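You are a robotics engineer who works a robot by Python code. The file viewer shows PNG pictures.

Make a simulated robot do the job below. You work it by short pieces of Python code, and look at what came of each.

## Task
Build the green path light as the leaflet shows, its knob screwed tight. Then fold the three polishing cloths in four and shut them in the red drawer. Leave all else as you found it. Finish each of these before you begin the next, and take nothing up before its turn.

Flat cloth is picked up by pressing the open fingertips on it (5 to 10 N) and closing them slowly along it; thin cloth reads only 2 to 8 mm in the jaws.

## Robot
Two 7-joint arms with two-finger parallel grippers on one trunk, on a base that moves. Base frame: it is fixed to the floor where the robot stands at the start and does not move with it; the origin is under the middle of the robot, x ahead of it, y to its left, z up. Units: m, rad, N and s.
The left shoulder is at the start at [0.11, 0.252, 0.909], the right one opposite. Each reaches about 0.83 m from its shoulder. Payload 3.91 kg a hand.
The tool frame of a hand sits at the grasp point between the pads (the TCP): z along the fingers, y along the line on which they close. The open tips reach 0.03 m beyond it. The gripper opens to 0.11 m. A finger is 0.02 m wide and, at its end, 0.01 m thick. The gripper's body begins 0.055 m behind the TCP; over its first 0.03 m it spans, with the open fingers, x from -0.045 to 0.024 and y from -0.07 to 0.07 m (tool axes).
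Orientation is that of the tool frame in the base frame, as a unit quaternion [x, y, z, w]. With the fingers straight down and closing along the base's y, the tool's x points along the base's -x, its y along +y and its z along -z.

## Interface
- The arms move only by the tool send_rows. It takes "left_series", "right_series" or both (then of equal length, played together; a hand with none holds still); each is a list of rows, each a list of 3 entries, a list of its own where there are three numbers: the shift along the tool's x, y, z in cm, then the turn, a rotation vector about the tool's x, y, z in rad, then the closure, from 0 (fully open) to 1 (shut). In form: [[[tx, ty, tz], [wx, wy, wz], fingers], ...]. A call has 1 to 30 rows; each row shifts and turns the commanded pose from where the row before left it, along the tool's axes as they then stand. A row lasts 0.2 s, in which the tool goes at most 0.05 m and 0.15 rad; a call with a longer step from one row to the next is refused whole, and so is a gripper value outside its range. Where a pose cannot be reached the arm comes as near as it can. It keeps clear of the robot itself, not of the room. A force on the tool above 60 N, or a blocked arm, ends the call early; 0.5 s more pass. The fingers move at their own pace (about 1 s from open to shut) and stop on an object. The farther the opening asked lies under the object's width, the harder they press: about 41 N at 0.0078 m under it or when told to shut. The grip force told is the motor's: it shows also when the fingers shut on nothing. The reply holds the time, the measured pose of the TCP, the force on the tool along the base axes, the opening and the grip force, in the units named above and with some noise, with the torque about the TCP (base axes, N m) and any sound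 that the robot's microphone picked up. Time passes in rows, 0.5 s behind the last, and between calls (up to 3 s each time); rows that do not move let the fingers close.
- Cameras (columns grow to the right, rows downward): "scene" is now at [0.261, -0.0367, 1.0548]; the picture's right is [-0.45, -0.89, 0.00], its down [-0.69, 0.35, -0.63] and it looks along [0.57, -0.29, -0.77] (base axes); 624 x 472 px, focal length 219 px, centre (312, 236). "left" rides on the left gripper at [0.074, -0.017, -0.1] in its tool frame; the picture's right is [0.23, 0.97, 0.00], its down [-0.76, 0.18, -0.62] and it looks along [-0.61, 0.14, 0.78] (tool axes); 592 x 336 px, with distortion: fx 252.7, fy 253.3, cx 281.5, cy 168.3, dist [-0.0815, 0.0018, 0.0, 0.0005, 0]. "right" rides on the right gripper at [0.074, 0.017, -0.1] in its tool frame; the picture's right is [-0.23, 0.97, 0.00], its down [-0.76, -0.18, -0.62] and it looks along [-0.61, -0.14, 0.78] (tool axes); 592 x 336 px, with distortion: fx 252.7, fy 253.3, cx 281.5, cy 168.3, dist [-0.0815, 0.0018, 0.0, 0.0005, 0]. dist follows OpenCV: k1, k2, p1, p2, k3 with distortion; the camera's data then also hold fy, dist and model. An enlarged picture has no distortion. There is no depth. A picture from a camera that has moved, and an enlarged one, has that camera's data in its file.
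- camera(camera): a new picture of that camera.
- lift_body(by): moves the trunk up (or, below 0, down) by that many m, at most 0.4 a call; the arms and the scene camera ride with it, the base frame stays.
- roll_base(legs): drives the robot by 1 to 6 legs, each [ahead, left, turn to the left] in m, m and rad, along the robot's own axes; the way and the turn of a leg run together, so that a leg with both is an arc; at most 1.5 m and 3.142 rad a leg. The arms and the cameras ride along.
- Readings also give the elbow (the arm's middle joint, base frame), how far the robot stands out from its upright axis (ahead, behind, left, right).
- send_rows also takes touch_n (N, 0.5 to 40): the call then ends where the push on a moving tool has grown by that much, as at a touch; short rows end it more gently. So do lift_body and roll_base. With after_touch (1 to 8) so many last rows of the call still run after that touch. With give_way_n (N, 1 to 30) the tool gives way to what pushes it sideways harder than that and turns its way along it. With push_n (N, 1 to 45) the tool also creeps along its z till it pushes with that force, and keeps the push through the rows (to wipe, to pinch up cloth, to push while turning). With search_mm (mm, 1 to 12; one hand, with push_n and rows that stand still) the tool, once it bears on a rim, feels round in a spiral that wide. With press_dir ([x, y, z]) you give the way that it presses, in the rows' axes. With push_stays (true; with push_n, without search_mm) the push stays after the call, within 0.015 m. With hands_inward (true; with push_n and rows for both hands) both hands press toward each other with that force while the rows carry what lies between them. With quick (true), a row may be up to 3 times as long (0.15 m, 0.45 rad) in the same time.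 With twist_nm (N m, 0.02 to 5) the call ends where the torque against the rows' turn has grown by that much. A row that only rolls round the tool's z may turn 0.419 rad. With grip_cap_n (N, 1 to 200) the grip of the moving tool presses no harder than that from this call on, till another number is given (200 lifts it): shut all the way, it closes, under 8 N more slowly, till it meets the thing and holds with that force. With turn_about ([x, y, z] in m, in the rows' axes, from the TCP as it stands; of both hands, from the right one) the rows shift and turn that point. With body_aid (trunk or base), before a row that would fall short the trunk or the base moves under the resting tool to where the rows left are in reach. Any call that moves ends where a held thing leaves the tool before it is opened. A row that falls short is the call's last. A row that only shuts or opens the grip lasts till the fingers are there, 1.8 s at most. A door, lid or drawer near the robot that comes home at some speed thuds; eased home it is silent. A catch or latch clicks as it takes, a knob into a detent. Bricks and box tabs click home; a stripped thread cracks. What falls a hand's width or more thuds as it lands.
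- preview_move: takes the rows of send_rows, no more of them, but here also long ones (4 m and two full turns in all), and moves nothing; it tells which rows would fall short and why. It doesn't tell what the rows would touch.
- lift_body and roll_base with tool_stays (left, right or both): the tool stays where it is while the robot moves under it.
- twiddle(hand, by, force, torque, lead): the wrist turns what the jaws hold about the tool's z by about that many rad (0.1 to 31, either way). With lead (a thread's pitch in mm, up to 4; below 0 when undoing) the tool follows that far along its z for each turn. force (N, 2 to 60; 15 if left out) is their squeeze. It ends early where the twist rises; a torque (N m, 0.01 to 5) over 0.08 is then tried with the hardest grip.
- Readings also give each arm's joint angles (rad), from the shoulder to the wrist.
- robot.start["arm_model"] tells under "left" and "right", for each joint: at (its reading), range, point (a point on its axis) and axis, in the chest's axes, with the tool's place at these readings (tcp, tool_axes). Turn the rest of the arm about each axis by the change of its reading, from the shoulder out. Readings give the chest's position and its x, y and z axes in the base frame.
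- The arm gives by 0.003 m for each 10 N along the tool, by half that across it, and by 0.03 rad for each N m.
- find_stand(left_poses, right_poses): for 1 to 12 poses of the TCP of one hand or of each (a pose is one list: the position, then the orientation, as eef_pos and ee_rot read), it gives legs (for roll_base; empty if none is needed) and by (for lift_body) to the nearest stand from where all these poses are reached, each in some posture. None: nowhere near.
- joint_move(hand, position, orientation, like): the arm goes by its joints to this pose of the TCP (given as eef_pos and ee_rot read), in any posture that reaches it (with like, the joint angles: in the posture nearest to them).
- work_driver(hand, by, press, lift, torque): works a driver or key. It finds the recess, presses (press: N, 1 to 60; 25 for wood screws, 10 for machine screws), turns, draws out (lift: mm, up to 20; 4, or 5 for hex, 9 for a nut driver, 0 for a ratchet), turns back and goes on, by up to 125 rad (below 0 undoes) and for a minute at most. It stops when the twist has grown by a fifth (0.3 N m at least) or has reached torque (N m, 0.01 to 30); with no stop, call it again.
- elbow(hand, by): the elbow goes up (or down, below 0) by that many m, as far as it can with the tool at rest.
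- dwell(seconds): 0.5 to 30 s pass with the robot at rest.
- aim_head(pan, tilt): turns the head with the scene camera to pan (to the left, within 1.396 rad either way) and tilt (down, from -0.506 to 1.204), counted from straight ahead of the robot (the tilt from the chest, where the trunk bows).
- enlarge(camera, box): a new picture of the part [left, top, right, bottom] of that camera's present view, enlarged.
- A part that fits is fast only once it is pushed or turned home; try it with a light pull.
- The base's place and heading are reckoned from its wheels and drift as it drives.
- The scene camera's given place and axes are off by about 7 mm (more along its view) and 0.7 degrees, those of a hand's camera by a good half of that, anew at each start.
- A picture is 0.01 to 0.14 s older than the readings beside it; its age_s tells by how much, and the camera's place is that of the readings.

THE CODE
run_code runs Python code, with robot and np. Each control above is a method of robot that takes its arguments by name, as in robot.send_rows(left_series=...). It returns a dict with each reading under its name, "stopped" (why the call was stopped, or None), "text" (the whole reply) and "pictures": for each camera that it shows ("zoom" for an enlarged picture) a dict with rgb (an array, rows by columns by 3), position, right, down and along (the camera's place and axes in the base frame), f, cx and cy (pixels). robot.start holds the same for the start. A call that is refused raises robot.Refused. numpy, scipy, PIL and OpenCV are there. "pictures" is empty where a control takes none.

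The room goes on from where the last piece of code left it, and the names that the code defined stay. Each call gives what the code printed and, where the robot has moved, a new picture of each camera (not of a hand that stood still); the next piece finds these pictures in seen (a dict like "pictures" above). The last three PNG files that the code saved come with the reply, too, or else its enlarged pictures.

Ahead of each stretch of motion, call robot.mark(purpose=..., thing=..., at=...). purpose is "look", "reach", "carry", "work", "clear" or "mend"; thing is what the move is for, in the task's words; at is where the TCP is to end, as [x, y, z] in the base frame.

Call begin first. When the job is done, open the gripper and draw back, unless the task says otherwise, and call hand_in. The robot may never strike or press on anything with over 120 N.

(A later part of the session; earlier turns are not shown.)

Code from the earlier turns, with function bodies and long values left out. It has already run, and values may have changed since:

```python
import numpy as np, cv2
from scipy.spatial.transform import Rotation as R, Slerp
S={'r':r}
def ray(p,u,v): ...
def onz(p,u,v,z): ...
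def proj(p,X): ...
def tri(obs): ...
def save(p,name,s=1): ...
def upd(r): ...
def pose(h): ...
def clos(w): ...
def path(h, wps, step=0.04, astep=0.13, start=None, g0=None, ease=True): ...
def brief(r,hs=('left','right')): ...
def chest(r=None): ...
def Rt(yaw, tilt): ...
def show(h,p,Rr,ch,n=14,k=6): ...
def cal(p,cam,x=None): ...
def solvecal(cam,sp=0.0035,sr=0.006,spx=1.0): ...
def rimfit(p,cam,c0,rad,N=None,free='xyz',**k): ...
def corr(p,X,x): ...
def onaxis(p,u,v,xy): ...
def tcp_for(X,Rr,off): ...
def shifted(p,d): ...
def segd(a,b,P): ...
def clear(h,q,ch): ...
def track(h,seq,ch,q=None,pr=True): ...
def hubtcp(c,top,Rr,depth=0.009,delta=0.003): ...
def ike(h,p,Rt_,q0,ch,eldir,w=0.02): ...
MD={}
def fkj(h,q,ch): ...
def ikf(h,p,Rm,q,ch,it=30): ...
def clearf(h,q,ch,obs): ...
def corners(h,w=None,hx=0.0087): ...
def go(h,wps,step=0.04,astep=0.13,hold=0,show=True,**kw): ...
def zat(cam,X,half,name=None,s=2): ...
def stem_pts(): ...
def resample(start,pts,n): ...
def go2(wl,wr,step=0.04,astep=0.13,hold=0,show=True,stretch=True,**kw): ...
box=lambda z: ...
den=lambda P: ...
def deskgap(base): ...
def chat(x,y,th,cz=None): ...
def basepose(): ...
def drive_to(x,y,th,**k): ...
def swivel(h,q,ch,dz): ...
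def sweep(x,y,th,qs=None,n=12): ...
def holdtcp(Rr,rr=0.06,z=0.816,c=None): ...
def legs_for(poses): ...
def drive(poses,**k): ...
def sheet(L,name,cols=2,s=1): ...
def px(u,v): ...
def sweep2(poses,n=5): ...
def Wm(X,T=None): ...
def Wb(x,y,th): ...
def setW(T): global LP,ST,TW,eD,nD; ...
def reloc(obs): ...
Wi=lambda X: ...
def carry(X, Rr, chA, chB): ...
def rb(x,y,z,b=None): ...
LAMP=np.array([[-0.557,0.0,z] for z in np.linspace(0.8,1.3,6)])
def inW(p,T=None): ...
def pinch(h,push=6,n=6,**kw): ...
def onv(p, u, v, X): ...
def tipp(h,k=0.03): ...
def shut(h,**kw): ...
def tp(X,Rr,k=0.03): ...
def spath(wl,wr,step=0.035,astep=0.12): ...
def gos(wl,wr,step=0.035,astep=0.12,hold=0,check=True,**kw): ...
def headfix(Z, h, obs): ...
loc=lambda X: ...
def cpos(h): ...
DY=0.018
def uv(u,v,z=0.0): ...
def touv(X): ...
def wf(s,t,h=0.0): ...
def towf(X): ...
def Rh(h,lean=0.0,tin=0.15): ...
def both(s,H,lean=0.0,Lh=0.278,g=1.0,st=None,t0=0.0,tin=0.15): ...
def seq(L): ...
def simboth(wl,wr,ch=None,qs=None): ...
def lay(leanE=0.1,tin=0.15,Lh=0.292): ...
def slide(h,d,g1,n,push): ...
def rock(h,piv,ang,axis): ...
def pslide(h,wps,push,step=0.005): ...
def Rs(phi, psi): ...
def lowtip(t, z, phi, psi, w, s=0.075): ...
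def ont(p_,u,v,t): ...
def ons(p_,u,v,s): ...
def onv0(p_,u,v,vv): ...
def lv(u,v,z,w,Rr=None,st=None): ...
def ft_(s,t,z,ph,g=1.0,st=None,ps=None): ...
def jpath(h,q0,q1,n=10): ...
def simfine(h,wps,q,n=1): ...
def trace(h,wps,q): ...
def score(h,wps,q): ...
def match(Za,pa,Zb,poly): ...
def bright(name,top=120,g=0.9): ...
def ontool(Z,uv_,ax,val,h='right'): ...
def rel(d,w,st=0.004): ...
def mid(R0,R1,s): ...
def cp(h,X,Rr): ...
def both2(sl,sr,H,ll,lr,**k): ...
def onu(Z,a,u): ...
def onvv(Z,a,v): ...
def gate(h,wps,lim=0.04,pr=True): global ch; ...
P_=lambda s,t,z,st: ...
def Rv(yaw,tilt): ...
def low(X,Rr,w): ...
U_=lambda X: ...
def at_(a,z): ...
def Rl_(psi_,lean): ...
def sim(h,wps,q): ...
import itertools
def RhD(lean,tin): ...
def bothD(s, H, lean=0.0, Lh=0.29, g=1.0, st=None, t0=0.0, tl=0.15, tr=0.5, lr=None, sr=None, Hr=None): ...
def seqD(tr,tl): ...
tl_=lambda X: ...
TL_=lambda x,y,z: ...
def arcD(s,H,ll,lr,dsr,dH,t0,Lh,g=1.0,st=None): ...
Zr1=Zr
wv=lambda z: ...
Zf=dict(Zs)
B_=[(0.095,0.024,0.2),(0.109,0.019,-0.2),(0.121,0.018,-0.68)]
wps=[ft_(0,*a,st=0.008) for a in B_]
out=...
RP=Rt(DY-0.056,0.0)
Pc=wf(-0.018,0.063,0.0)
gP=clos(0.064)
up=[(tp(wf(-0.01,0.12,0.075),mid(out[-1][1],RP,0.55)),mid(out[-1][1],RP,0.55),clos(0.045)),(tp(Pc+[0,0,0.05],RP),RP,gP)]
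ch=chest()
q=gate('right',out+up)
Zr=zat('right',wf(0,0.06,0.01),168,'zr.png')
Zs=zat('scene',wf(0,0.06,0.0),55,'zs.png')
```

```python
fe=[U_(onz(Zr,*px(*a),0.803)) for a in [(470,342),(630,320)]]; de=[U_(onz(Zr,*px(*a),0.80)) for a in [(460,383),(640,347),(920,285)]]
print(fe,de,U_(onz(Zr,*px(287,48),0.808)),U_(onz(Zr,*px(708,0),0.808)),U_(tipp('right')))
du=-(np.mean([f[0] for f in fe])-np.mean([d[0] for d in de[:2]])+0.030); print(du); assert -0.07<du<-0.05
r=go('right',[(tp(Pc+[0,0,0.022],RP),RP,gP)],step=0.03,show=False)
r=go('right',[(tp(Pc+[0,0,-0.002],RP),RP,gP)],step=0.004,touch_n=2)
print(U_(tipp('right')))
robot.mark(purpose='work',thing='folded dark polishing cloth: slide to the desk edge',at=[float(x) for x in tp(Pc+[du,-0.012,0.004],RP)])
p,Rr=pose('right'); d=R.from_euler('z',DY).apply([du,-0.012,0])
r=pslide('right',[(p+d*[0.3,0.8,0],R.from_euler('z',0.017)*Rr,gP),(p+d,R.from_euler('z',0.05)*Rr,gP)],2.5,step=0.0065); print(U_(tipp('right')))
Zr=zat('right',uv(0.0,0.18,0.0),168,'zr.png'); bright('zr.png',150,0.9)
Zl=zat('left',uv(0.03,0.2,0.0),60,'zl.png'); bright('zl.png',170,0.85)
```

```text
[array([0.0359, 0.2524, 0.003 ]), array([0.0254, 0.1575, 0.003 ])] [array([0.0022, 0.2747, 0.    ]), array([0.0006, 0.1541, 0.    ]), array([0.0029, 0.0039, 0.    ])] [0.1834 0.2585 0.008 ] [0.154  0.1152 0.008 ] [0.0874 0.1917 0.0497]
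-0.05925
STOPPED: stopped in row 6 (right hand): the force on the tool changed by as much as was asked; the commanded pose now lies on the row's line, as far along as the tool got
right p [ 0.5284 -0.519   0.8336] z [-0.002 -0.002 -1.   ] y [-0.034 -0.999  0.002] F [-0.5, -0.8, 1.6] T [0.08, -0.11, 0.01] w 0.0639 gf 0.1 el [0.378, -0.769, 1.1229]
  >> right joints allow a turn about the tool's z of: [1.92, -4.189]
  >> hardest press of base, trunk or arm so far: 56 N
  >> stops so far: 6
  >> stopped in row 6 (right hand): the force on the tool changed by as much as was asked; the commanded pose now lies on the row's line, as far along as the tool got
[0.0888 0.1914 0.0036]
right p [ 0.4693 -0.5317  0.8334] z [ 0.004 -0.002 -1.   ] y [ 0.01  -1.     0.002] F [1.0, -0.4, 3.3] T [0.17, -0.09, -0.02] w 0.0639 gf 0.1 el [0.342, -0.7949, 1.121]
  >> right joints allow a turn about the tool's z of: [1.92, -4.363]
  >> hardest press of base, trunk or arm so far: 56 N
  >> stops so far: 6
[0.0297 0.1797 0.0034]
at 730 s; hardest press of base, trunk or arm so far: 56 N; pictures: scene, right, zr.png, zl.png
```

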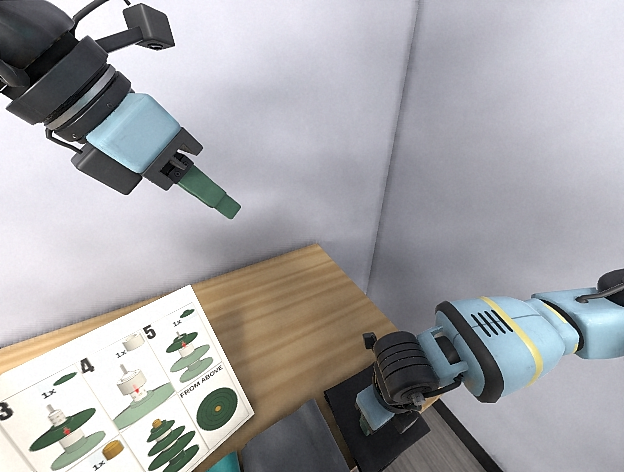

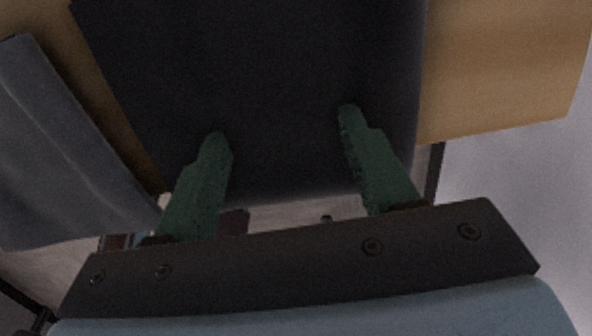

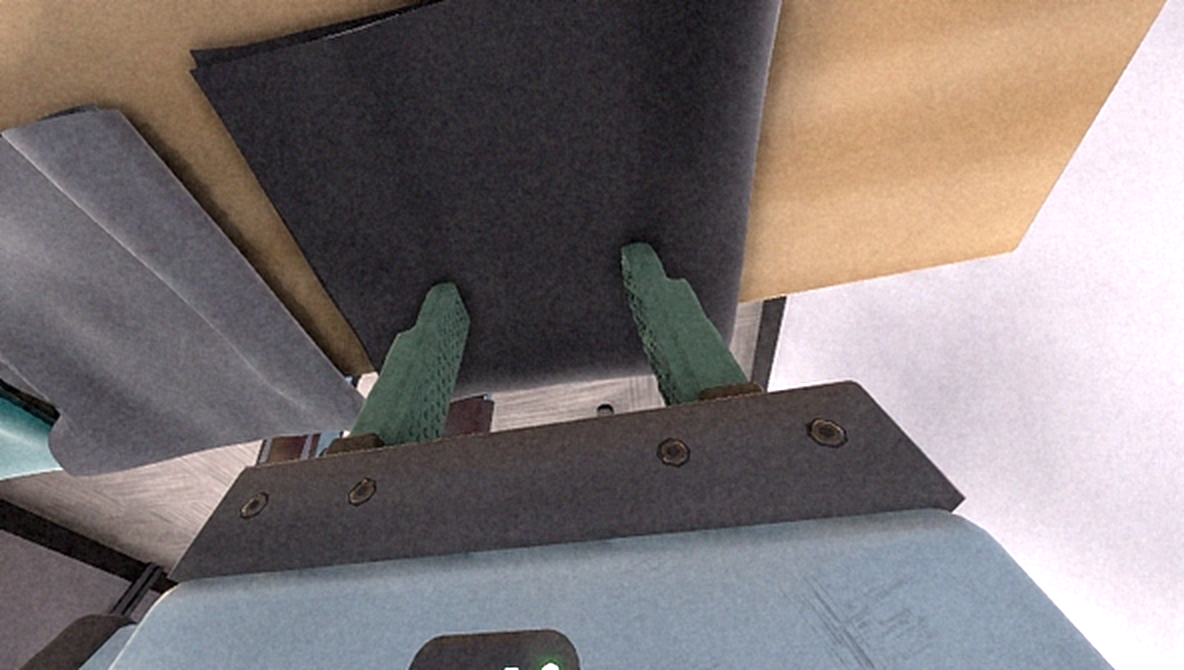

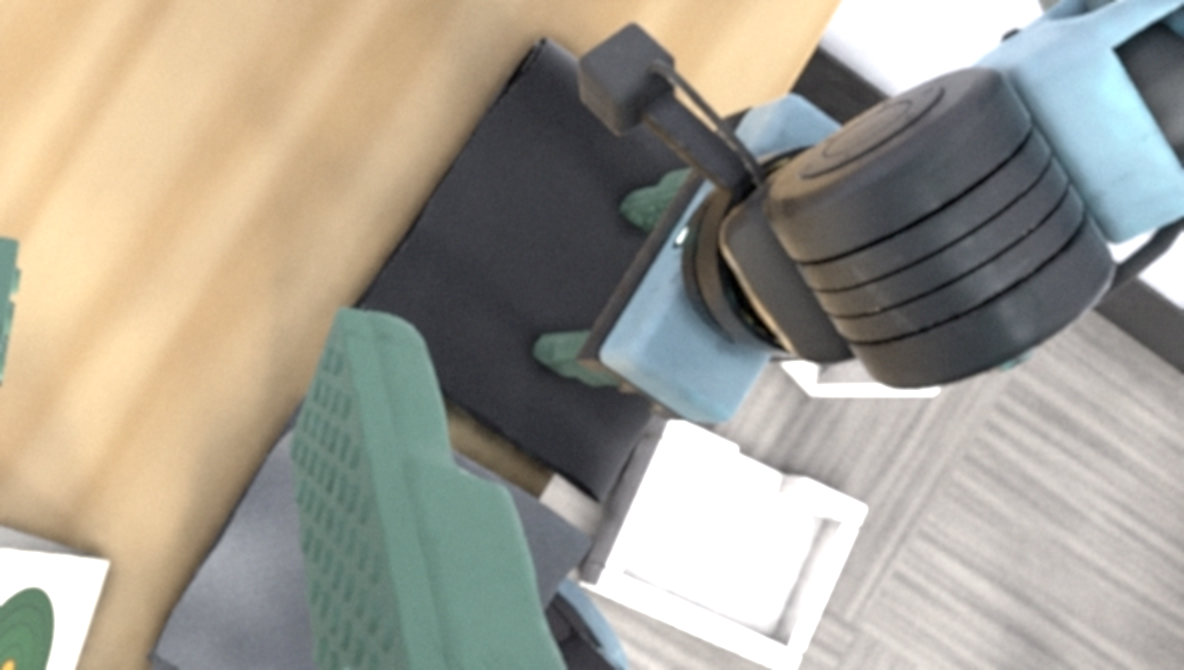

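```python
print('leg',U_(onz(Zr1,*px(975,208),0.0)),U_(onz(Zr,*px(605,410),0.0)))
o,d=ray(Zr1,*px(1184,303)); L0=onz(Zr1,*px(975,208),0.0); t=np.linalg.norm(L0[:2]-o[:2])/np.linalg.norm(d[:2]); print(U_(o+t*d))
pl=cal(robot.camera(camera='left')['pictures']['left'],'left'); save(pl,'l.png',2)
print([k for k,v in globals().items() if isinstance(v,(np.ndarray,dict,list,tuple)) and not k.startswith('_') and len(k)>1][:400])
print(S['r']['text'])
print(U_([*basepose()[:2],0]))
```

```text
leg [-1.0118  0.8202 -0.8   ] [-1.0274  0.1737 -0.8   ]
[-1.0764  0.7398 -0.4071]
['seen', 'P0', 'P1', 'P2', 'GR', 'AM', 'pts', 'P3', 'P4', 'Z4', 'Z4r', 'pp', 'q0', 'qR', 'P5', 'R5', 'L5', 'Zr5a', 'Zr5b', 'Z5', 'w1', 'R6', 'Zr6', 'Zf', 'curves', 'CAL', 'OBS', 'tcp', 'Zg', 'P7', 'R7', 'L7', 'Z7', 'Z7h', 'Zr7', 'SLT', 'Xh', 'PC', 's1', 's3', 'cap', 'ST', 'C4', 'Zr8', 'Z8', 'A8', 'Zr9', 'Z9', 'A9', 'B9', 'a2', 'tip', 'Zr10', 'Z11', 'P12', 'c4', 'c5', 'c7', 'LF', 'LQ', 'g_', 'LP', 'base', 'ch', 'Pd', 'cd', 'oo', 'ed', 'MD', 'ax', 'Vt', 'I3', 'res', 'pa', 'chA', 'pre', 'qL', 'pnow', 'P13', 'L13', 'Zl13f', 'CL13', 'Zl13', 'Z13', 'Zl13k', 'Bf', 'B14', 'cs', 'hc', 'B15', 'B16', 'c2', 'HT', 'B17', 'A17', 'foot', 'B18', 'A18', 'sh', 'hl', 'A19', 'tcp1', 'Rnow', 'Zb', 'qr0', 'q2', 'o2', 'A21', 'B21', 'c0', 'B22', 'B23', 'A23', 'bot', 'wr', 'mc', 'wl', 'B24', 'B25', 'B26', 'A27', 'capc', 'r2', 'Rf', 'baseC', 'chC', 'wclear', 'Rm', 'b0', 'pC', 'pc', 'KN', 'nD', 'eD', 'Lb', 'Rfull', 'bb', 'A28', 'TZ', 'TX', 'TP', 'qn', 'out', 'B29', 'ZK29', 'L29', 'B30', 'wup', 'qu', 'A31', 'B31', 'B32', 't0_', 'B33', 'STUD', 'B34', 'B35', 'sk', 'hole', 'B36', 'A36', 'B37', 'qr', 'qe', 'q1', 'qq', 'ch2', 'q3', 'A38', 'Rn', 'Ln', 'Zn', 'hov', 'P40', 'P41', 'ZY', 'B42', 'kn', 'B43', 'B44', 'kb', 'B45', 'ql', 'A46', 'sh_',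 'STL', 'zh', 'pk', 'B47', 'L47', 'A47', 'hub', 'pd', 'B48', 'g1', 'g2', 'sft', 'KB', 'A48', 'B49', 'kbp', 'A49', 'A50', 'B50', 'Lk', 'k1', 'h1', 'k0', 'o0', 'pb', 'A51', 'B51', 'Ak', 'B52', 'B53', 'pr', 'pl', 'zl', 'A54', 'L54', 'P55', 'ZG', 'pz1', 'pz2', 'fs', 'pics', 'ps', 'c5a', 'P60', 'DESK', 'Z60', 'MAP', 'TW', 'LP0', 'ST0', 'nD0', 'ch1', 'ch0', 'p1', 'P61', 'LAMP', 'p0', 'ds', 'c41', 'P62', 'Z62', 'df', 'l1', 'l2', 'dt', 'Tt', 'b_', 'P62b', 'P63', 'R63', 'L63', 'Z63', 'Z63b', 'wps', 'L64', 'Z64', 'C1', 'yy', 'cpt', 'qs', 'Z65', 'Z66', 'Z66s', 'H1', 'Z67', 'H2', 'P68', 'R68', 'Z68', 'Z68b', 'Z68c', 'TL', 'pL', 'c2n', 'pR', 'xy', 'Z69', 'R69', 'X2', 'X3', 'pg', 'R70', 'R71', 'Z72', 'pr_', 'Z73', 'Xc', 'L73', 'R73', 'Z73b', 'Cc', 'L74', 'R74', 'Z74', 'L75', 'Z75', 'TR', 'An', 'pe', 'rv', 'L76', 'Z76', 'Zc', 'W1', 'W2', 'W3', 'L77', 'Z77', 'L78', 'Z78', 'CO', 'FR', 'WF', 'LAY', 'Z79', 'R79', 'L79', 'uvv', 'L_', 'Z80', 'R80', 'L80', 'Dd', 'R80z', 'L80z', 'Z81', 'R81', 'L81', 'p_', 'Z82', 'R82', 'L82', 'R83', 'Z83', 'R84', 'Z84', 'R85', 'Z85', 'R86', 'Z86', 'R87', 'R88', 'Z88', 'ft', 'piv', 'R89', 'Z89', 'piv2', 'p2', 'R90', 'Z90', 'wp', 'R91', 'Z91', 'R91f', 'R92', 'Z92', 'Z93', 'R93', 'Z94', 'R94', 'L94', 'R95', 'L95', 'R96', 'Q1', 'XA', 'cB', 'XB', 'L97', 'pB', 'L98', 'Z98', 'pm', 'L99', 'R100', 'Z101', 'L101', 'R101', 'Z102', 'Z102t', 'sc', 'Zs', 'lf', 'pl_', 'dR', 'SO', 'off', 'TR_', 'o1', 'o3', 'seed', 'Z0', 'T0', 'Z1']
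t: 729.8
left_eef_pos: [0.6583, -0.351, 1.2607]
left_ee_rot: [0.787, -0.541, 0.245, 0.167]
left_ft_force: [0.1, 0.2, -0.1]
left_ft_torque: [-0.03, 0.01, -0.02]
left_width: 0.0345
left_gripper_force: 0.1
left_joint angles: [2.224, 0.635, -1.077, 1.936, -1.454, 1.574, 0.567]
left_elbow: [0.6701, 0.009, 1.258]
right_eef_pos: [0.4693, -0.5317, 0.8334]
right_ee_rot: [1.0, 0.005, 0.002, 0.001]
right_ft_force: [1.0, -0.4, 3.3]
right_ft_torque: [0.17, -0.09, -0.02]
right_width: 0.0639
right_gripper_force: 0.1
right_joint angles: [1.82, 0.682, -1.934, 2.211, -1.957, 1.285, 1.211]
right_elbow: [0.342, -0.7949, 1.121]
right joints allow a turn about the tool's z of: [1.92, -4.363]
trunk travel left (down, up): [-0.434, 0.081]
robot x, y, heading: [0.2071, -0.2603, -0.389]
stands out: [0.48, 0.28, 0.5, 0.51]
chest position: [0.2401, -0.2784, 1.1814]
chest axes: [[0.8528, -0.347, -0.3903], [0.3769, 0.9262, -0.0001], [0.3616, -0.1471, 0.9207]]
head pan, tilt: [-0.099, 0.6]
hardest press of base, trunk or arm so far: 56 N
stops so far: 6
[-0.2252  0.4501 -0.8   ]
at 730 s; hardest press of base, trunk or arm so far: 56 N; pictures: l.png
```

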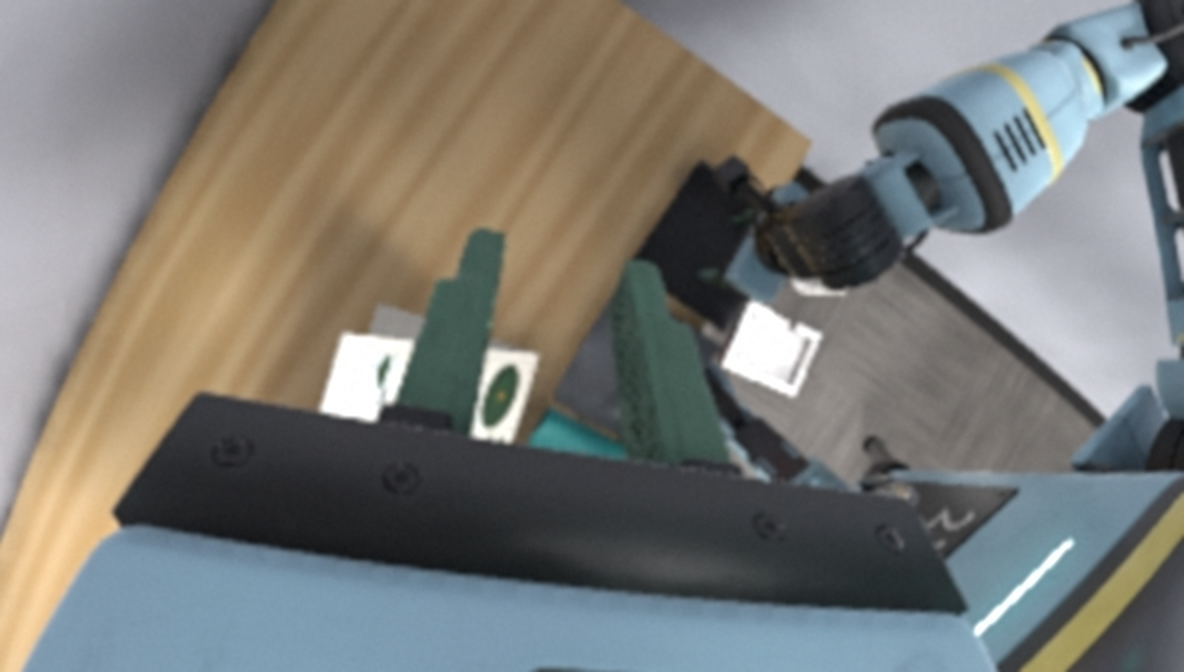

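```python
def Rsd(phi,psi_): return R.from_euler('z',DY)*R.from_euler('x',phi)*Rt(0,psi_)
def Rpk(phi,psi_): return R.from_euler('z',np.pi/2)*Rsd(-phi,psi_)
def TT(u,v,z,Rr,g=1.0,st=None):
    o=(tp(uv(u,v,z),Rr),Rr,g); return o if st is None else o+(st,)
def job(psH=0.5,psP=0.3,D=0.24):
    RHn=Rpk(1.27,psH); Rk=Rpk(1.25,psP); W=[('h0',TT(-0.09,0.30,-0.06,RHn)),('h1',TT(-0.015,0.32,-0.085,RHn)),('h2',TT(-0.015-D,0.32,-0.085,RHn)),('h3',TT(-0.045-D,0.30,-0.07,RHn)),('h4',TT(-0.03-D,0.32,0.03,Rpk(1.0,psH)))]
    for nm,v,sg,vend in (('teal',0.52,1,0.44),('grey',0.355,1,0.28),('dark',0.18,-1,0.23)):
        W+=[(nm+'0',TT(-0.06,v-0.015,0.01,Rk)),(nm+'1',TT(-0.005,v,-0.005,Rk)),(nm+'2',TT(-0.03,v,0.10,Rpk(0.7,psP))),(nm+'3',TT(-0.125,vend+sg*0.10,0.06,Rsd(sg*0.2,psP))),(nm+'4',TT(-0.125,vend+sg*0.09,-0.01,Rsd(sg*0.5,psP))),(nm+'5',TT(-0.125,vend,-0.112,Rsd(sg*0.75,psP))),(nm+'6',TT(-0.125,vend-sg*0.03,-0.09,Rsd(sg*0.7,psP))),(nm+'7',TT(-0.12,vend-sg*0.03,0.02,R.from_euler('z',0.6)*Rsd(-0.1,psP)))]
    W+=[('c0',TT(-0.06-D,0.28,0.03,Rpk(1.0,psH))),('c1',TT(-0.015-D,0.32,-0.085,RHn)),('c2',TT(-0.015,0.32,-0.085,RHn))]
    return W
def runjob(bp_,cz,W,q,pr=False):
    global ch; ch=chat(*bp_,cz=cz); worst=[]
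    for nm,w in W:
        q,e,mg,cl=sim('right',[w],q); pts=fkj('right',q,ch)[2]; rel=lambda X:(R.from_euler('z',-bp_[2]).apply(X-[bp_[0],bp_[1],0])).round(2)
        worst.append((nm,e,mg))
        if pr: print(nm,'e %.3f mg %.2f'%(e,mg),q.round(2),'el',rel(pts[3]),'wr',rel(pts[5]))
    return max(w[1] for w in worst),min(worst,key=lambda w:w[2])
qR=np.array(S['r']['right_joint angles'])
for ub,vb,th,cz in itertools.product((-0.44,-0.50),(0.5,),(-0.39,-0.15,0.0),(1.18,1.12)):
    bp_=(*uv(ub,vb)[:2],th); e,w=runjob(bp_,cz,job(),qR); print(ub,vb,th,cz,'e %.3f'%e,w[0],round(w[2],2))
ch=chest()
```

```text
-0.44 0.5 -0.39 1.18 e 0.189 h1 0.0
-0.44 0.5 -0.39 1.12 e 0.172 h2 0.0
-0.44 0.5 -0.15 1.18 e 0.192 h0 0.0
-0.44 0.5 -0.15 1.12 e 0.184 h0 0.0
-0.44 0.5 0.0 1.18 e 0.197 h2 0.0
-0.44 0.5 0.0 1.12 e 0.196 h0 0.0
-0.5 0.5 -0.39 1.18 e 0.154 h0 0.0
-0.5 0.5 -0.39 1.12 e 0.139 grey0 0.0
-0.5 0.5 -0.15 1.18 e 0.183 h1 0.0
-0.5 0.5 -0.15 1.12 e 0.166 h0 0.0
-0.5 0.5 0.0 1.18 e 0.183 h0 0.0
-0.5 0.5 0.0 1.12 e 0.176 h0 0.0
at 730 s; hardest press of base, trunk or arm so far: 56 N; pictures: none, as the robot has not moved
```

```python
bp_=(*uv(-0.48,0.5)[:2],-0.15); runjob(bp_,1.18,job()[:13],qR,pr=True)
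rng=np.random.default_rng(0)
def best(h,w,ch_,n=14,k=3):
    m=MD[h]; out=[]
    for i in range(n):
        q,e,mg=ikf(h,w[0],w[1].as_matrix(),m['lo']+(m['hi']-m['lo'])*rng.uniform(0.15,0.85,7),ch_,it=60)
        if e<0.001: out.append((round(mg,2),q))
    out.sort(key=lambda a:-a[0]); return out[:k]
ch_=chat(*bp_,cz=1.18)
for nm,w in job()[:13]:
    o=best('right',w,ch_,k=2); print(nm,[(a,b.round(2).tolist(),fkj('right',b,ch_)[2][3].round(2).tolist()) for a,b in o])
ch=chest()
```

```text
h0 e 0.164 mg 0.01 [ 1.97  0.09 -2.56  2.11 -2.82  1.38  0.8 ] el [ 0.39 -0.26  1.15] wr [ 0.27 -0.1   0.92]
h1 e 0.154 mg 0.01 [ 1.96  0.11 -2.56  1.81 -2.82  0.98  0.66] el [ 0.38 -0.27  1.15] wr [ 0.36 -0.1   0.89]
h2 e 0.178 mg 0.01 [ 1.62 -0.1  -2.56  2.31 -2.82  1.98  0.98] el [ 0.35 -0.2   1.04] wr [ 0.1  -0.08  0.91]
h3 e 0.186 mg 0.00 [ 1.63 -0.07 -2.56  2.41 -2.82  2.01  0.98] el [ 0.36 -0.21  1.04] wr [ 0.09 -0.1   0.93]
h4 e 0.133 mg 0.00 [ 1.77 -0.17 -2.56  2.49 -2.82  2.01  1.13] el [ 0.37 -0.18  1.09] wr [ 0.1  -0.1   0.96]
teal0 e 0.036 mg 0.00 [ 2.01 -0.39 -2.57  1.95 -2.86  1.57  1.13] el [ 0.35 -0.11  1.16] wr [0.22 0.01 0.91]
teal1 e 0.038 mg 0.00 [ 1.98 -0.4  -2.57  1.74 -2.86  1.4   1.06] el [ 0.35 -0.11  1.15] wr [0.27 0.04 0.89]
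teal2 e 0.000 mg 0.03 [ 2.39 -0.11 -2.3   2.03 -2.54  0.83  0.89] el [ 0.36 -0.19  1.29] wr [0.32 0.01 1.06]
teal3 e 0.000 mg 0.28 [ 1.99  0.01 -1.93  2.01 -2.08  1.16  2.02] el [ 0.39 -0.23  1.17] wr [0.29 0.05 1.07]
teal4 e 0.000 mg 0.34 [ 1.75  0.22 -2.03  2.02 -2.52  0.86  2.11] el [ 0.37 -0.3   1.09] wr [ 0.3  -0.02  0.97]
teal5 e 0.000 mg 0.01 [ 1.4   0.58 -2.    1.83 -2.85  0.34  1.96] el [ 0.29 -0.41  1.01] wr [ 0.32 -0.15  0.84]
teal6 e 0.000 mg 0.04 [ 1.52  0.65 -2.06  1.93 -2.8   0.37  1.94] el [ 0.3  -0.43  1.04] wr [ 0.32 -0.17  0.87]
teal7 e 0.000 mg 0.11 [ 2.25  0.11 -2.35  2.17 -2.19  0.85  1.53] el [ 0.38 -0.27  1.25] wr [ 0.31 -0.06  1.03]
h0 [(0.63, [0.95, 0.93, -1.66, 1.88, 1.81, 0.62, 0.75], [0.05, -0.74, 0.98]), (0.63, [1.16, 0.9, -1.93, 1.88, -1.29, -0.76, -2.34], [0.08, -0.74, 1.0])]
h1 [(0.89, [0.46, 0.55, -0.75, 1.62, 0.29, 0.0, 1.88], [-0.02, -0.64, 0.88]), (0.47, [0.22, 0.07, -0.12, 1.62, 1.32, -0.57, 0.33], [-0.06, -0.49, 0.84])]
h2 [(0.54, [-0.09, 0.86, -0.84, 1.98, -2.06, -0.43, -2.24], [-0.16, -0.7, 0.95]), (0.54, [0.65, 0.98, -1.78, 1.98, -1.6, -0.91, -2.44], [-0.02, -0.74, 0.97])]
h3 [(0.48, [0.24, 1.07, -1.35, 2.03, 1.33, 0.76, 0.77], [-0.1, -0.75, 0.99]), (0.48, [-0.55, 0.21, 0.0, 2.03, 1.99, -0.58, -0.35], [-0.29, -0.51, 0.96])]
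h4 []
teal0 [(0.46, [0.49, 0.23, -1.11, 1.93, 2.4, 0.83, -0.5], [0.01, -0.53, 0.85]), (0.45, [0.44, 0.2, -1.06, 1.93, 2.41, 0.79, -0.56], [-0.01, -0.52, 0.84])]
teal1 [(0.4, [0.4, -0.0, -0.84, 1.73, -0.64, -0.59, 2.34], [-0.01, -0.46, 0.84]), (0.39, [1.55, 0.07, -2.18, 1.73, -0.36, -1.33, -2.59], [0.26, -0.52, 1.02])]
teal2 [(0.42, [0.99, 0.07, -1.06, 2.03, 0.19, -1.59, 2.53], [0.17, -0.51, 0.91]), (0.26, [1.71, 0.22, -1.71, 2.03, -2.6, 1.3, 0.12], [0.28, -0.57, 1.09])]
teal3 [(0.37, [2.08, -0.03, -2.0, 2.01, -2.05, 1.06, 2.08], [0.3, -0.49, 1.2]), (0.23, [1.24, 0.06, -1.34, 2.01, -2.5, 1.78, 1.5], [0.22, -0.51, 0.96])]
teal4 [(0.49, [1.32, 0.32, -1.61, 2.02, 0.61, -1.13, -1.48], [0.21, -0.59, 0.98]), (0.49, [0.68, 0.14, -0.97, 2.02, 0.38, -1.48, -2.12], [0.07, -0.51, 0.86])]
teal5 [(0.65, [0.63, 0.53, -1.0, 1.84, 0.82, -0.77, -2.35], [0.03, -0.64, 0.89]), (0.56, [0.55, 0.48, -0.88, 1.83, 0.82, -0.85, -2.45], [0.01, -0.62, 0.87])]
teal6 [(0.54, [0.63, 0.59, -0.94, 1.93, -2.32, 0.87, 0.8], [0.03, -0.65, 0.89]), (0.51, [0.45, 0.45, -0.69, 1.93, -2.35, 1.03, 0.61], [-0.01, -0.61, 0.87])]
teal7 [(0.34, [1.58, 0.43, -1.69, 2.17, 0.82, -1.46, -2.14], [0.24, -0.63, 1.05]), (0.34, [1.89, 0.35, -2.0, 2.17, 0.91, -1.22, -1.92], [0.27, -0.61, 1.14])]
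at 730 s; hardest press of base, trunk or arm so far: 56 N; pictures: none, as the robot has not moved
```

```python
import time
def Rpick(side,phi,psi_):  # side +1: camera on the left, hand from the right; -1: camera on the right, hand from the left
    return R.from_euler('z',side*np.pi/2)*Rsd(-side*phi,psi_)
def cyc(side,v,vend,sg,psP,ph=1.1,phl=0.5):
    Rk=Rpick(side,ph,psP)
    return [TT(-0.05,v,0.005,Rk),TT(-0.005,v,-0.005,Rk),TT(-0.03,v,0.08,Rpick(side,0.7,psP)),TT(-0.115,vend+sg*0.10,0.03,Rsd(sg*0.2,psP)),TT(-0.115,vend,-0.112,Rsd(sg*phl,psP)),TT(-0.115,vend-sg*0.03,-0.02,Rsd(sg*0.3,psP)),TT(-0.07,v,0.02,Rk)]
def simc(h,wps,q,ch_):
    p0,Rm,_,_=fkj(h,np.array(q,float),ch_); pts=path(h,wps,step=0.04,astep=0.13,start=(p0,R.from_matrix(Rm))); mm=9; dq=0; bd=9; s6=9
    for p,Rr,g in pts:
        q1,e,mg=ikf(h,p,Rr.as_matrix(),q,ch_,it=12); dq=max(dq,np.abs(q1-q).max()); q=q1; mm=min(mm,mg if e<0.002 else -e)
        if e>0.002: break
    return q,mm,dq
t0=time.time(); out=[]
PK={'teal':(0.52,0.45,1),'grey':(0.355,0.29,1),'dark':(0.18,0.22,-1)}
for (ub,vb,th) in [(-0.47,0.5,-0.39),(-0.47,0.5,0.0),(-0.47,0.62,-0.6)]:
    bp_=(*uv(ub,vb)[:2],th); ch_=chat(*bp_,cz=1.18)
    for h,side in itertools.product(('right','left'),(1,-1)):
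        line=''
        for nm,(v,vend,sg) in PK.items():
            W=cyc(side,v,vend,sg,0.2); bb=(-1,None,None)
            for mg0,q in best(h,W[0],ch_,n=8,k=5):
                q2,mm,dq=simc(h,W,q,ch_)
                if mm>bb[0]: bb=(mm,q,dq)
            line+=' | %s %.2f %s'%(nm,bb[0],'' if bb[1] is None or bb[0]<0.1 else str(bb[1].round(1).tolist())+' dq %.2f'%bb[2])
        print(ub,vb,th,h,side,line)
print(time.time()-t0)
```

```text
-0.47 0.5 -0.39 right 1  | teal 0.02  | grey -0.02  | dark 0.01 
-0.47 0.5 -0.39 right -1  | teal 0.06  | grey 0.21 [0.7, 0.2, -1.2, 1.9, -0.6, -1.3, -0.5] dq 0.15 | dark 0.20 [0.7, 0.6, -1.0, 2.0, -0.4, -1.0, -0.5] dq 0.18
-0.47 0.5 -0.39 left 1  | teal -0.00  | grey -0.00  | dark -1.00 
-0.47 0.5 -0.39 left -1  | teal -0.01  | grey 0.00  | dark 0.00 
-0.47 0.5 0.0 right 1  | teal -0.00  | grey 0.05  | dark 0.00 
-0.47 0.5 0.0 right -1  | teal 0.06  | grey 0.08  | dark 0.09 
-0.47 0.5 0.0 left 1  | teal -0.00  | grey -0.00  | dark -1.00 
-0.47 0.5 0.0 left -1  | teal 0.01  | grey -0.00  | dark -1.00 
-0.47 0.62 -0.6 right 1  | teal 0.03  | grey 0.01  | dark 0.01 
-0.47 0.62 -0.6 right -1  | teal 0.24 [1.1, -0.0, -1.7, 1.7, -0.4, -1.4, -0.2] dq 0.18 | grey -0.01  | dark 0.18 [0.8, 0.5, -0.8, 1.8, 0.0, -0.7, -1.0] dq 0.18
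-0.47 0.62 -0.6 left 1  | teal 0.06  | grey -0.00  | dark -1.00 
-0.47 0.62 -0.6 left -1  | teal 0.00  | grey -0.00  | dark -1.00 
3.0895707607269287
at 730 s; hardest press of base, trunk or arm so far: 56 N; pictures: none, as the robot has not moved
```

```python
def job(psH=-0.45,psP=0.2,D=0.24,ph=1.1,phl=0.5):
    RHn=Rpick(-1,1.25,psH); Rk=Rpick(-1,ph,psP)
    W=[('h0',TT(-0.09,0.30,-0.06,RHn)),('h1',TT(-0.015,0.32,-0.085,RHn)),('h2',TT(-0.015-D,0.32,-0.085,RHn)),('h3',TT(-0.045-D,0.305,-0.075,RHn)),('h4',TT(-0.04-D,0.31,0.0,RHn))]
    for nm,(v,vend,sg) in PK.items(): W+=[(nm+str(i),w) for i,w in enumerate(cyc(-1,v,vend,sg,psP,ph,phl)[:-1])]
    W+=[('c0',TT(-0.05-D,0.30,0.02,Rpick(-1,0.9,psH))),('c1',TT(-0.015-D,0.32,-0.085,RHn)),('c2',TT(-0.015,0.32,-0.085,RHn))]
    return W
def runjob(bp_,cz,W,q,pr=False):
    ch_=chat(*bp_,cz=cz); o=[]
    for nm,w in W:
        q,mm,dq=simc('right',[w],q,ch_); pts=fkj('right',q,ch_)[2]; rel=lambda X:(R.from_euler('z',-bp_[2]).apply(X-[bp_[0],bp_[1],0])).round(2)
        o.append((round(mm,2),nm,round(dq,2)))
        if pr: print(nm,'mg %.2f dq %.2f'%(mm,dq),q.round(2),'el',rel(pts[3]),'wr',rel(pts[5]))
        if mm<0 and not pr: break
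    return min(o),max(o,key=lambda a:a[2])[1:]
out=[]
for ub,vb,th,cz in itertools.product((-0.46,-0.52),(0.5,0.58),(-0.6,-0.39,-0.2),(1.18,1.25)):
    bp_=(*uv(ub,vb)[:2],th); ch_=chat(*bp_,cz=cz); W=job()
    for mg0,q in best('right',W[0][1],ch_,n=16,k=8):
        if abs(q[4]+q[6]+1)>1.5: continue
        a,b=runjob(bp_,cz,W,q); out.append((a,b,ub,vb,th,cz,q.round(2).tolist()))
out.sort(key=lambda a:-a[0][0])
for o in out[:22]: print(o)
```

```text
((0.14, 'grey4', np.float64(0.2)), ('c1', np.float64(0.69)), -0.52, 0.5, -0.2, 1.25, [1.0, 0.6, -1.98, 1.4, -1.36, -0.71, 1.11])
((0.12, 'h4', np.float64(0.16)), ('c1', np.float64(0.24)), -0.46, 0.5, -0.2, 1.25, [1.11, 0.59, -2.3, 1.55, -1.22, -0.97, 1.06])
((0.06, 'grey4', np.float64(0.27)), ('grey4', np.float64(0.27)), -0.46, 0.58, -0.2, 1.25, [1.06, 0.77, -2.17, 1.48, -1.5, -0.85, 1.27])
((0.04, 'c0', np.float64(0.1)), ('c1', np.float64(1.21)), -0.46, 0.58, -0.39, 1.18, [1.16, 0.87, -1.78, 1.76, -1.55, -0.45, 1.05])
((0.03, 'grey4', np.float64(0.35)), ('c1', np.float64(1.34)), -0.46, 0.58, -0.6, 1.18, [0.75, 0.59, -1.06, 1.61, -1.14, 0.2, 0.27])
((0.03, 'grey4', np.float64(0.35)), ('c1', np.float64(1.37)), -0.46, 0.58, -0.6, 1.18, [0.75, 0.59, -1.07, 1.61, -1.12, 0.2, 0.26])
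((0.03, 'grey4', np.float64(0.36)), ('c1', np.float64(1.31)), -0.46, 0.58, -0.6, 1.18, [0.64, 0.52, -0.88, 1.61, -1.39, 0.32, 0.42])
((0.03, 'grey4', np.float64(0.3)), ('c1', np.float64(1.3)), -0.52, 0.58, -0.39, 1.18, [0.56, 0.56, -0.72, 1.6, -1.43, 0.26, 0.48])
((0.01, 'grey1', np.float64(0.08)), ('c1', np.float64(0.89)), -0.46, 0.58, -0.2, 1.25, [0.05, 0.56, -0.48, 1.49, -0.68, 0.32, -0.38])
((0.01, 'grey4', np.float64(0.48)), ('c1', np.float64(0.86)), -0.46, 0.58, -0.2, 1.25, [-0.02, 0.36, -0.2, 1.49, -1.22, 0.5, -0.05])
((0.01, 'h2', np.float64(0.17)), ('c1', np.float64(0.25)), -0.52, 0.5, -0.2, 1.25, [1.29, 0.38, -2.55, 1.4, -1.05, -1.05, 1.27])
((np.float64(-0.0), 'teal2', np.float64(0.36)), ('h4', np.float64(0.4)), -0.46, 0.5, -0.6, 1.18, [0.97, 0.55, -1.51, 1.69, -1.11, -0.18, 0.39])
((np.float64(-0.0), 'teal2', np.float64(0.36)), ('teal2', np.float64(0.36)), -0.46, 0.5, -0.6, 1.18, [0.8, 0.52, -1.27, 1.69, -0.01, -0.07, -0.86])
((np.float64(-0.0), 'teal1', np.float64(0.35)), ('teal0', np.float64(0.7)), -0.46, 0.5, -0.6, 1.25, [0.69, 0.39, -1.43, 1.27, 0.51, 0.22, -1.29])
((0.0, 'teal0', np.float64(0.87)), ('teal0', np.float64(0.87)), -0.46, 0.5, -0.6, 1.25, [0.73, 0.39, -1.48, 1.27, 0.67, 0.24, -1.41])
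((np.float64(-0.0), 'teal1', np.float64(0.35)), ('teal0', np.float64(0.56)), -0.46, 0.5, -0.6, 1.25, [0.63, 0.38, -1.32, 1.27, 0.15, 0.2, -1.0])
((np.float64(-0.0), 'teal0', np.float64(0.41)), ('teal0', np.float64(0.41)), -0.46, 0.5, -0.39, 1.18, [0.3, 0.47, -0.66, 1.82, -2.05, 0.24, 0.9])
((0.0, 'c1', np.float64(1.22)), ('c1', np.float64(1.22)), -0.46, 0.5, -0.39, 1.25, [0.37, 0.49, -1.0, 1.43, 0.03, 0.14, -1.01])
((0.0, 'teal1', np.float64(0.13)), ('c1', np.float64(1.35)), -0.46, 0.5, -0.39, 1.25, [0.35, 0.48, -0.96, 1.43, -0.16, 0.14, -0.85])
((0.0, 'teal1', np.float64(0.11)), ('c1', np.float64(1.25)), -0.46, 0.5, -0.39, 1.25, [0.32, 0.46, -0.9, 1.43, -0.45, 0.15, -0.59])
((0.0, 'c1', np.float64(1.26)), ('c1', np.float64(1.26)), -0.46, 0.5, -0.39, 1.25, [0.29, 0.44, -0.86, 1.43, -0.66, 0.17, -0.41])
((0.0, 'c1', np.float64(1.32)), ('c1', np.float64(1.32)), -0.46, 0.5, -0.39, 1.25, [0.22, 0.38, -0.72, 1.43, -1.06, 0.24, -0.11])
at 730 s; hardest press of base, trunk or arm so far: 56 N; pictures: none, as the robot has not moved
```

```python
bp_=(*uv(-0.52,0.5)[:2],-0.2); runjob(bp_,1.25,job(),np.array(out[0][-1]),pr=True)
print()
bp_=(*uv(-0.46,0.5)[:2],-0.2); runjob(bp_,1.25,job(),np.array(out[1][-1]),pr=True)
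```

```text
h0 mg 0.59 dq 0.00 [ 1.    0.6  -1.98  1.4  -1.36 -0.71  1.11] el [ 0.22 -0.42  1.04] wr [ 0.3  -0.24  0.8 ]
h1 mg 0.58 dq 0.15 [ 1.01  0.36 -1.99  1.   -1.47 -0.64  1.38] el [ 0.25 -0.34  1.02] wr [ 0.37 -0.2   0.78]
h2 mg 0.52 dq 0.17 [ 0.75  0.72 -2.04  1.62 -1.43 -0.97  0.9 ] el [ 0.15 -0.45  1.01] wr [ 0.13 -0.25  0.78]
h3 mg 0.49 dq 0.07 [ 0.73  0.79 -2.07  1.69 -1.48 -1.01  0.89] el [ 0.14 -0.47  1.02] wr [ 0.11 -0.27  0.79]
h4 mg 0.50 dq 0.16 [ 0.81  0.93 -2.06  2.   -1.36 -0.95  0.69] el [ 0.13 -0.5   1.06] wr [ 0.11 -0.27  0.86]
teal0 mg 0.25 dq 0.21 [ 0.82 -0.16 -1.62  1.19 -0.46 -1.4   0.04] el [ 0.21 -0.17  0.99] wr [0.26 0.12 0.9 ]
teal1 mg 0.16 dq 0.13 [ 0.87 -0.24 -1.59  0.96 -0.44 -1.24  0.07] el [ 0.22 -0.14  1.  ] wr [0.3  0.13 0.89]
teal2 mg 0.20 dq 0.15 [ 0.98 -0.19 -1.34  1.33  0.02 -1.6  -0.4 ] el [ 0.25 -0.16  1.03] wr [0.33 0.14 1.04]
teal3 mg 0.24 dq 0.13 [ 1.19 -0.01 -1.56  1.45  0.88 -1.28 -1.84] el [ 0.3  -0.22  1.07] wr [0.35 0.09 1.04]
teal4 mg 0.47 dq 0.17 [ 0.95  0.27 -1.55  1.25  1.08 -0.67 -2.32] el [ 0.25 -0.31  1.01] wr [ 0.39 -0.07  0.88]
teal5 mg 0.71 dq 0.14 [ 1.13  0.36 -1.56  1.6   0.94 -1.03 -2.03] el [ 0.28 -0.34  1.06] wr [ 0.38 -0.06  0.99]
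grey0 mg 0.58 dq 0.13 [ 0.42  0.18 -0.99  1.59 -0.72 -1.05 -0.4 ] el [ 0.11 -0.29  0.93] wr [ 0.29 -0.04  0.9 ]
grey1 mg 0.51 dq 0.10 [ 0.52  0.11 -0.97  1.4  -0.7  -0.97 -0.37] el [ 0.14 -0.26  0.94] wr [ 0.34 -0.03  0.89]
grey2 mg 0.48 dq 0.18 [ 0.64  0.08 -0.85  1.72 -0.18 -1.53 -0.88] el [ 0.18 -0.26  0.96] wr [ 0.36 -0.02  1.04]
grey3 mg 0.50 dq 0.11 [ 0.9   0.35 -1.14  1.73  0.76 -1.45 -2.2 ] el [ 0.24 -0.34  1.01] wr [ 0.39 -0.07  1.04]
grey4 mg 0.14 dq 0.20 [ 0.71  0.5  -1.03  1.28  1.19 -0.9  -2.86] el [ 0.18 -0.39  0.99] wr [ 0.42 -0.23  0.88]
grey5 mg 0.28 dq 0.14 [ 0.82  0.64 -1.06  1.64  0.99 -1.16 -2.53] el [ 0.2  -0.43  1.03] wr [ 0.42 -0.22  0.99]
dark0 mg 0.50 dq 0.12 [ 0.13  0.09 -0.22  1.69 -0.31 -0.57 -1.23] el [ 0.03 -0.28  0.91] wr [ 0.33 -0.21  0.9 ]
dark1 mg 0.45 dq 0.10 [ 0.27  0.05 -0.22  1.51 -0.33 -0.52 -1.22] el [ 0.07 -0.26  0.92] wr [ 0.38 -0.2   0.89]
dark2 mg 0.50 dq 0.23 [ 0.44  0.12 -0.28  1.82 -0.08 -1.36 -1.42] el [ 0.13 -0.28  0.93] wr [ 0.4  -0.19  1.04]
dark3 mg 0.27 dq 0.10 [ 0.69  0.61 -0.7   1.74  0.52 -1.64 -2.74] el [ 0.17 -0.43  1.01] wr [ 0.43 -0.25  1.04]
dark4 mg 0.31 dq 0.15 [ 0.66  0.24 -1.04  1.27  0.02 -1.51 -2.5 ] el [ 0.18 -0.31  0.96] wr [ 0.39 -0.09  0.88]
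dark5 mg 0.29 dq 0.14 [ 0.67  0.31 -0.9   1.63  0.21 -1.72 -2.56] el [ 0.18 -0.33  0.97] wr [ 0.39 -0.1   0.99]
c0 mg 0.25 dq 0.12 [-0.49  0.35 -0.13  2.26  0.78 -0.71 -1.98] el [-0.16 -0.36  0.98] wr [ 0.14 -0.27  0.94]
c1 mg 0.44 dq 0.69 [ 0.23  0.76 -1.29  1.62  1.31  0.56 -2.2 ] el [ 0.04 -0.46  0.99] wr [ 0.13 -0.25  0.78]
c2 mg 0.79 dq 0.15 [ 0.77  0.39 -1.46  1.    1.18  0.4  -1.69] el [ 0.2  -0.35  0.98] wr [ 0.37 -0.2   0.78]

h0 mg 0.27 dq 0.01 [ 1.11  0.59 -2.3   1.55 -1.22 -0.97  1.07] el [ 0.24 -0.42  1.06] wr [ 0.24 -0.25  0.8 ]
h1 mg 0.29 dq 0.12 [ 1.1   0.41 -2.25  1.24 -1.22 -0.86  1.24] el [ 0.25 -0.36  1.04] wr [ 0.31 -0.21  0.78]
h2 mg 0.18 dq 0.12 [ 0.85  0.65 -2.38  1.67 -1.34 -1.26  0.89] el [ 0.17 -0.44  1.02] wr [ 0.08 -0.27  0.78]
h3 mg 0.14 dq 0.06 [ 0.84  0.71 -2.42  1.73 -1.4  -1.3   0.88] el [ 0.16 -0.45  1.02] wr [ 0.05 -0.29  0.79]
h4 mg 0.11 dq 0.16 [ 0.97  0.84 -2.45  2.04 -1.37 -1.26  0.71] el [ 0.17 -0.49  1.06] wr [ 0.05 -0.28  0.86]
teal0 mg 0.20 dq 0.18 [ 0.85 -0.11 -1.78  1.38 -0.41 -1.59  0.13] el [ 0.21 -0.19  0.99] wr [0.2  0.11 0.9 ]
teal1 mg 0.24 dq 0.09 [ 0.88 -0.16 -1.75  1.21 -0.37 -1.45  0.14] el [ 0.22 -0.17  1.  ] wr [0.24 0.12 0.89]
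teal2 mg 0.27 dq 0.13 [ 0.99 -0.12 -1.48  1.56  0.08 -1.74 -0.24] el [ 0.25 -0.18  1.02] wr [0.27 0.13 1.04]
teal3 mg 0.31 dq 0.13 [ 1.25  0.03 -1.72  1.67  0.87 -1.26 -1.6 ] el [ 0.31 -0.23  1.09] wr [0.29 0.07 1.04]
teal4 mg 0.52 dq 0.16 [ 1.04  0.36 -1.8   1.49  0.88 -0.57 -1.93] el [ 0.25 -0.34  1.03] wr [ 0.33 -0.08  0.88]
teal5 mg 0.70 dq 0.14 [ 1.21  0.43 -1.77  1.81  0.84 -0.97 -1.76] el [ 0.28 -0.37  1.08] wr [ 0.33 -0.08  0.99]
grey0 mg 0.59 dq 0.13 [ 0.47  0.33 -1.23  1.76 -0.71 -1.24 -0.24] el [ 0.12 -0.33  0.94] wr [ 0.23 -0.05  0.9 ]
grey1 mg 0.67 dq 0.08 [ 0.54  0.27 -1.21  1.6  -0.66 -1.16 -0.22] el [ 0.14 -0.31  0.94] wr [ 0.28 -0.04  0.89]
grey2 mg 0.35 dq 0.16 [ 0.66  0.24 -1.05  1.93 -0.12 -1.65 -0.68] el [ 0.18 -0.31  0.96] wr [ 0.31 -0.04  1.04]
grey3 mg 0.39 dq 0.11 [ 0.97  0.48 -1.35  1.95  0.78 -1.39 -1.98] el [ 0.24 -0.38  1.04] wr [ 0.33 -0.08  1.04]
grey4 mg 0.36 dq 0.21 [ 0.78  0.69 -1.33  1.51  1.21 -0.7  -2.64] el [ 0.18 -0.44  1.02] wr [ 0.36 -0.24  0.88]
grey5 mg 0.51 dq 0.15 [ 0.92  0.82 -1.33  1.85  0.99 -1.01 -2.32] el [ 0.19 -0.47  1.07] wr [ 0.36 -0.23  0.99]
dark0 mg 0.57 dq 0.14 [ 0.03  0.36 -0.42  1.86 -0.49 -0.66 -0.8 ] el [-0.   -0.36  0.93] wr [ 0.27 -0.22  0.9 ]
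dark1 mg 0.71 dq 0.08 [ 0.16  0.31 -0.44  1.71 -0.47 -0.63 -0.81] el [ 0.04 -0.34  0.93] wr [ 0.32 -0.21  0.89]
dark2 mg 0.48 dq 0.21 [ 0.39  0.43 -0.5   2.03  0.04 -1.42 -1.1 ] el [ 0.11 -0.38  0.95] wr [ 0.34 -0.21  1.04]
dark3 mg 0.45 dq 0.10 [ 0.72  0.85 -0.92  1.96  0.64 -1.56 -2.5 ] el [ 0.15 -0.49  1.05] wr [ 0.37 -0.26  1.04]
dark4 mg 0.41 dq 0.14 [ 0.66  0.4  -1.24  1.51  0.12 -1.59 -2.31] el [ 0.17 -0.35  0.97] wr [ 0.33 -0.11  0.88]
dark5 mg 0.27 dq 0.13 [ 0.69  0.48 -1.1   1.85  0.32 -1.74 -2.34] el [ 0.18 -0.38  0.99] wr [ 0.33 -0.12  0.99]
c0 mg 0.17 dq 0.14 [-0.61  0.75 -0.33  2.32  0.35 -0.34 -1.38] el [-0.14 -0.47  1.05] wr [ 0.08 -0.29  0.94]
c1 mg 0.38 dq 0.24 [-0.32  0.57 -0.62  1.68  0.26  0.33 -1.52] el [-0.1  -0.42  0.98] wr [ 0.08 -0.27  0.78]
c2 mg 0.81 dq 0.11 [ 0.38  0.41 -0.89  1.24  0.32  0.19 -1.29] el [ 0.1  -0.36  0.94] wr [ 0.31 -0.21  0.78]
at 730 s; hardest press of base, trunk or arm so far: 56 N; pictures: none, as the robot has not moved
```

```python
print(LAMP.round(2) if isinstance(LAMP,np.ndarray) else LAMP)
for k in ['R68','R69','R70','R71','R73','R74','R79','R80','R81','R82','R83','R84','R85','R86','R87','R88','R89','R90','R91','R92','R93','R94','R95','R96','R100','R101','L79','L80','L81','L82','Zr1']:
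    p=globals()[k]
    if isinstance(p,dict) and 'along' in p:
        uvp=proj(p,uv(-0.92,0.5,0.0))[0]; fr=(uv(-0.92,0.5,0.0)-p['position'])@np.array(p['along']); H,W=p['rgb'].shape[:2]
        print(k,np.round(p['position'],2),np.round(p['along'],2),uvp.round(0),'IN' if fr>0 and 0<uvp[0]<W and 0<uvp[1]<H else '')
```

```text
[[-0.56  0.    0.8 ]
 [-0.56  0.    0.9 ]
 [-0.56  0.    1.  ]
 [-0.56  0.    1.1 ]
 [-0.56  0.    1.2 ]
 [-0.56  0.    1.3 ]]
R68 [ 0.53 -0.57  1.21] [-0.24  0.16 -0.96] [286. 454.] 
R69 [ 0.57 -0.53  1.3 ] [ 0.49  0.52 -0.7 ] [ 25721. -34410.] 
R70 [ 0.66 -0.47  1.29] [ 0.49  0.52 -0.7 ] [ 4976. -6710.] 
R71 [ 0.66 -0.47  1.29] [ 0.49  0.52 -0.7 ] [ 4952. -6646.] 
R73 [ 0.64 -0.55  1.55] [-0.14 -0.07 -0.99] [-722.   74.] 
R74 [ 0.54 -0.51  1.49] [ 0.9  -0.27 -0.35] [ 429. 1137.] 
R79 [ 0.64 -0.64  1.25] [ 0.13 -0.53 -0.84] [-64405.   8422.] 
R80 [ 0.41 -0.6   1.06] [-0.03 -0.48 -0.88] [-153787.  -12893.] 
R81 [ 0.58 -0.61  0.96] [-0.16 -0.56 -0.81] [-6115.   -72.] 
R82 [ 0.61 -0.61  1.  ] [-0.11 -0.55 -0.82] [-7296.    43.] 
R83 [ 0.6  -0.68  0.95] [-0.59  0.21 -0.78] [270. 605.] 
R84 [ 0.61 -0.68  0.92] [-0.58  0.21 -0.78] [256. 846.] 
R85 [ 0.61 -0.67  0.96] [-0.58  0.21 -0.78] [265. 727.] 
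R86 [ 0.6  -0.7   0.94] [-0.59  0.21 -0.78] [249. 738.] 
R87 [ 0.61 -0.67  0.92] [-0.59  0.21 -0.78] [262. 840.] 
R88 [ 0.61 -0.68  0.92] [-0.59  0.21 -0.78] [258. 749.] 
R89 [ 0.6  -0.71  0.93] [-0.58  0.29 -0.76] [255. 657.] 
R90 [ 0.6  -0.71  0.93] [-0.6   0.11 -0.79] [246. 650.] 
R91 [ 0.52 -0.88  0.82] [-0.04  0.98 -0.18] [351. 719.] 
R92 [ 0.52 -0.87  0.85] [-0.05  0.98 -0.18] [406. 953.] 
R93 [ 0.52 -0.86  0.84] [-0.04  0.98 -0.18] [ 425. 1247.] 
R94 [ 0.56 -0.46  1.01] [-0.18 -0.13 -0.98] [306. 499.] 
R95 [ 0.57 -0.4   0.96] [-0.2  -0.34 -0.92] [ 407. 1605.] 
R96 [ 0.57 -0.41  1.03] [-0.27 -0.07 -0.96] [265. 997.] 
R100 [ 0.75 -0.44  1.01] [ 0.04  0.15 -0.99] [ -76. 3141.] 
R101 [ 0.62 -0.6   1.55] [ 0.3   0.43 -0.85] [-469. 1109.] 
L79 [ 0.67 -0.49  1.25] [ 0.35  0.41 -0.84] [9867. 2580.] 
L80 [ 0.43 -0.44  1.07] [ 0.09  0.48 -0.88] [480. 216.] IN
L81 [ 0.6  -0.47  0.96] [-0.02  0.57 -0.82] [2108.  619.] 
L82 [ 0.63 -0.47  1.  ] [ 0.02  0.56 -0.83] [2046.  726.] 
Zr1 [ 0.57 -0.87  1.01] [ 0.18  0.84 -0.51] [801. 231.]
at 730 s; hardest press of base, trunk or arm so far: 56 N; pictures: none, as the robot has not moved
```

```python
robot.mark(purpose='clear',thing='folded dark polishing cloth',at=[float(x) for x in pose('right')[0]+[0,0,0.072]])
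r=upd(robot.lift_body(by=0.072)); brief(r); ch=chest()
for h in ('left','right'): print(h,np.round(r[h+'_joint angles'],2),np.round(clearf(h,np.array(r[h+'_joint angles']),ch,stem_pts()),3))
TG=(*uv(-0.475,0.52)[:2],-0.2); print(np.round(legs_for([TG]),3)); sweep2([TG])
Zr=zat('right',uv(0.0,0.25,0.0),168,'zr.png'); bright('zr.png',170,0.9)
```

```text
left p [ 0.6597 -0.3522  1.3299] z [ 0.203 -0.527 -0.825] y [-0.934 -0.357 -0.002] F [0.2, 0.0, 0.2] T [0.02, 0.04, -0.02] w 0.0345 gf 0.1 el [0.6391, 0.0009, 1.3112]
right p [ 0.4693 -0.532   0.9024] z [-0.002  0.002 -1.   ] y [ 0.01  -1.    -0.002] F [-0.6, -0.4, 0.3] T [0.04, -0.1, 0.01] w 0.0639 gf 0.1 el [0.2738, -0.769, 1.1199]
  >> hardest press of base, trunk or arm so far: 56 N
  >> stops so far: 6
left [ 1.88  0.57 -1.    1.81 -1.56  1.62  0.46] [0.423 0.185]
right [ 1.22  0.7  -1.5   2.06 -2.04  1.53  0.96] [0.869 0.234]
[[-0.257 -0.01   0.187]]
Traceback (most recent call last):
  File "code340", line 4, in <module>
    TG=(*uv(-0.475,0.52)[:2],-0.2); print(np.round(legs_for([TG]),3)); sweep2([TG])
                                                                       ~~~~~~^^^^^^
  File "code131", line 9, in sweep2
    print(bb.round(2),'gap %.2f'%deskgap(bb),s)
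                      ~~~~~~~~~~^~~~~~~~~~~~
TypeError: only length-1 arrays can be converted to Python scalars
at 731 s; hardest press of base, trunk or arm so far: 56 N; pictures: scene, right, left
```

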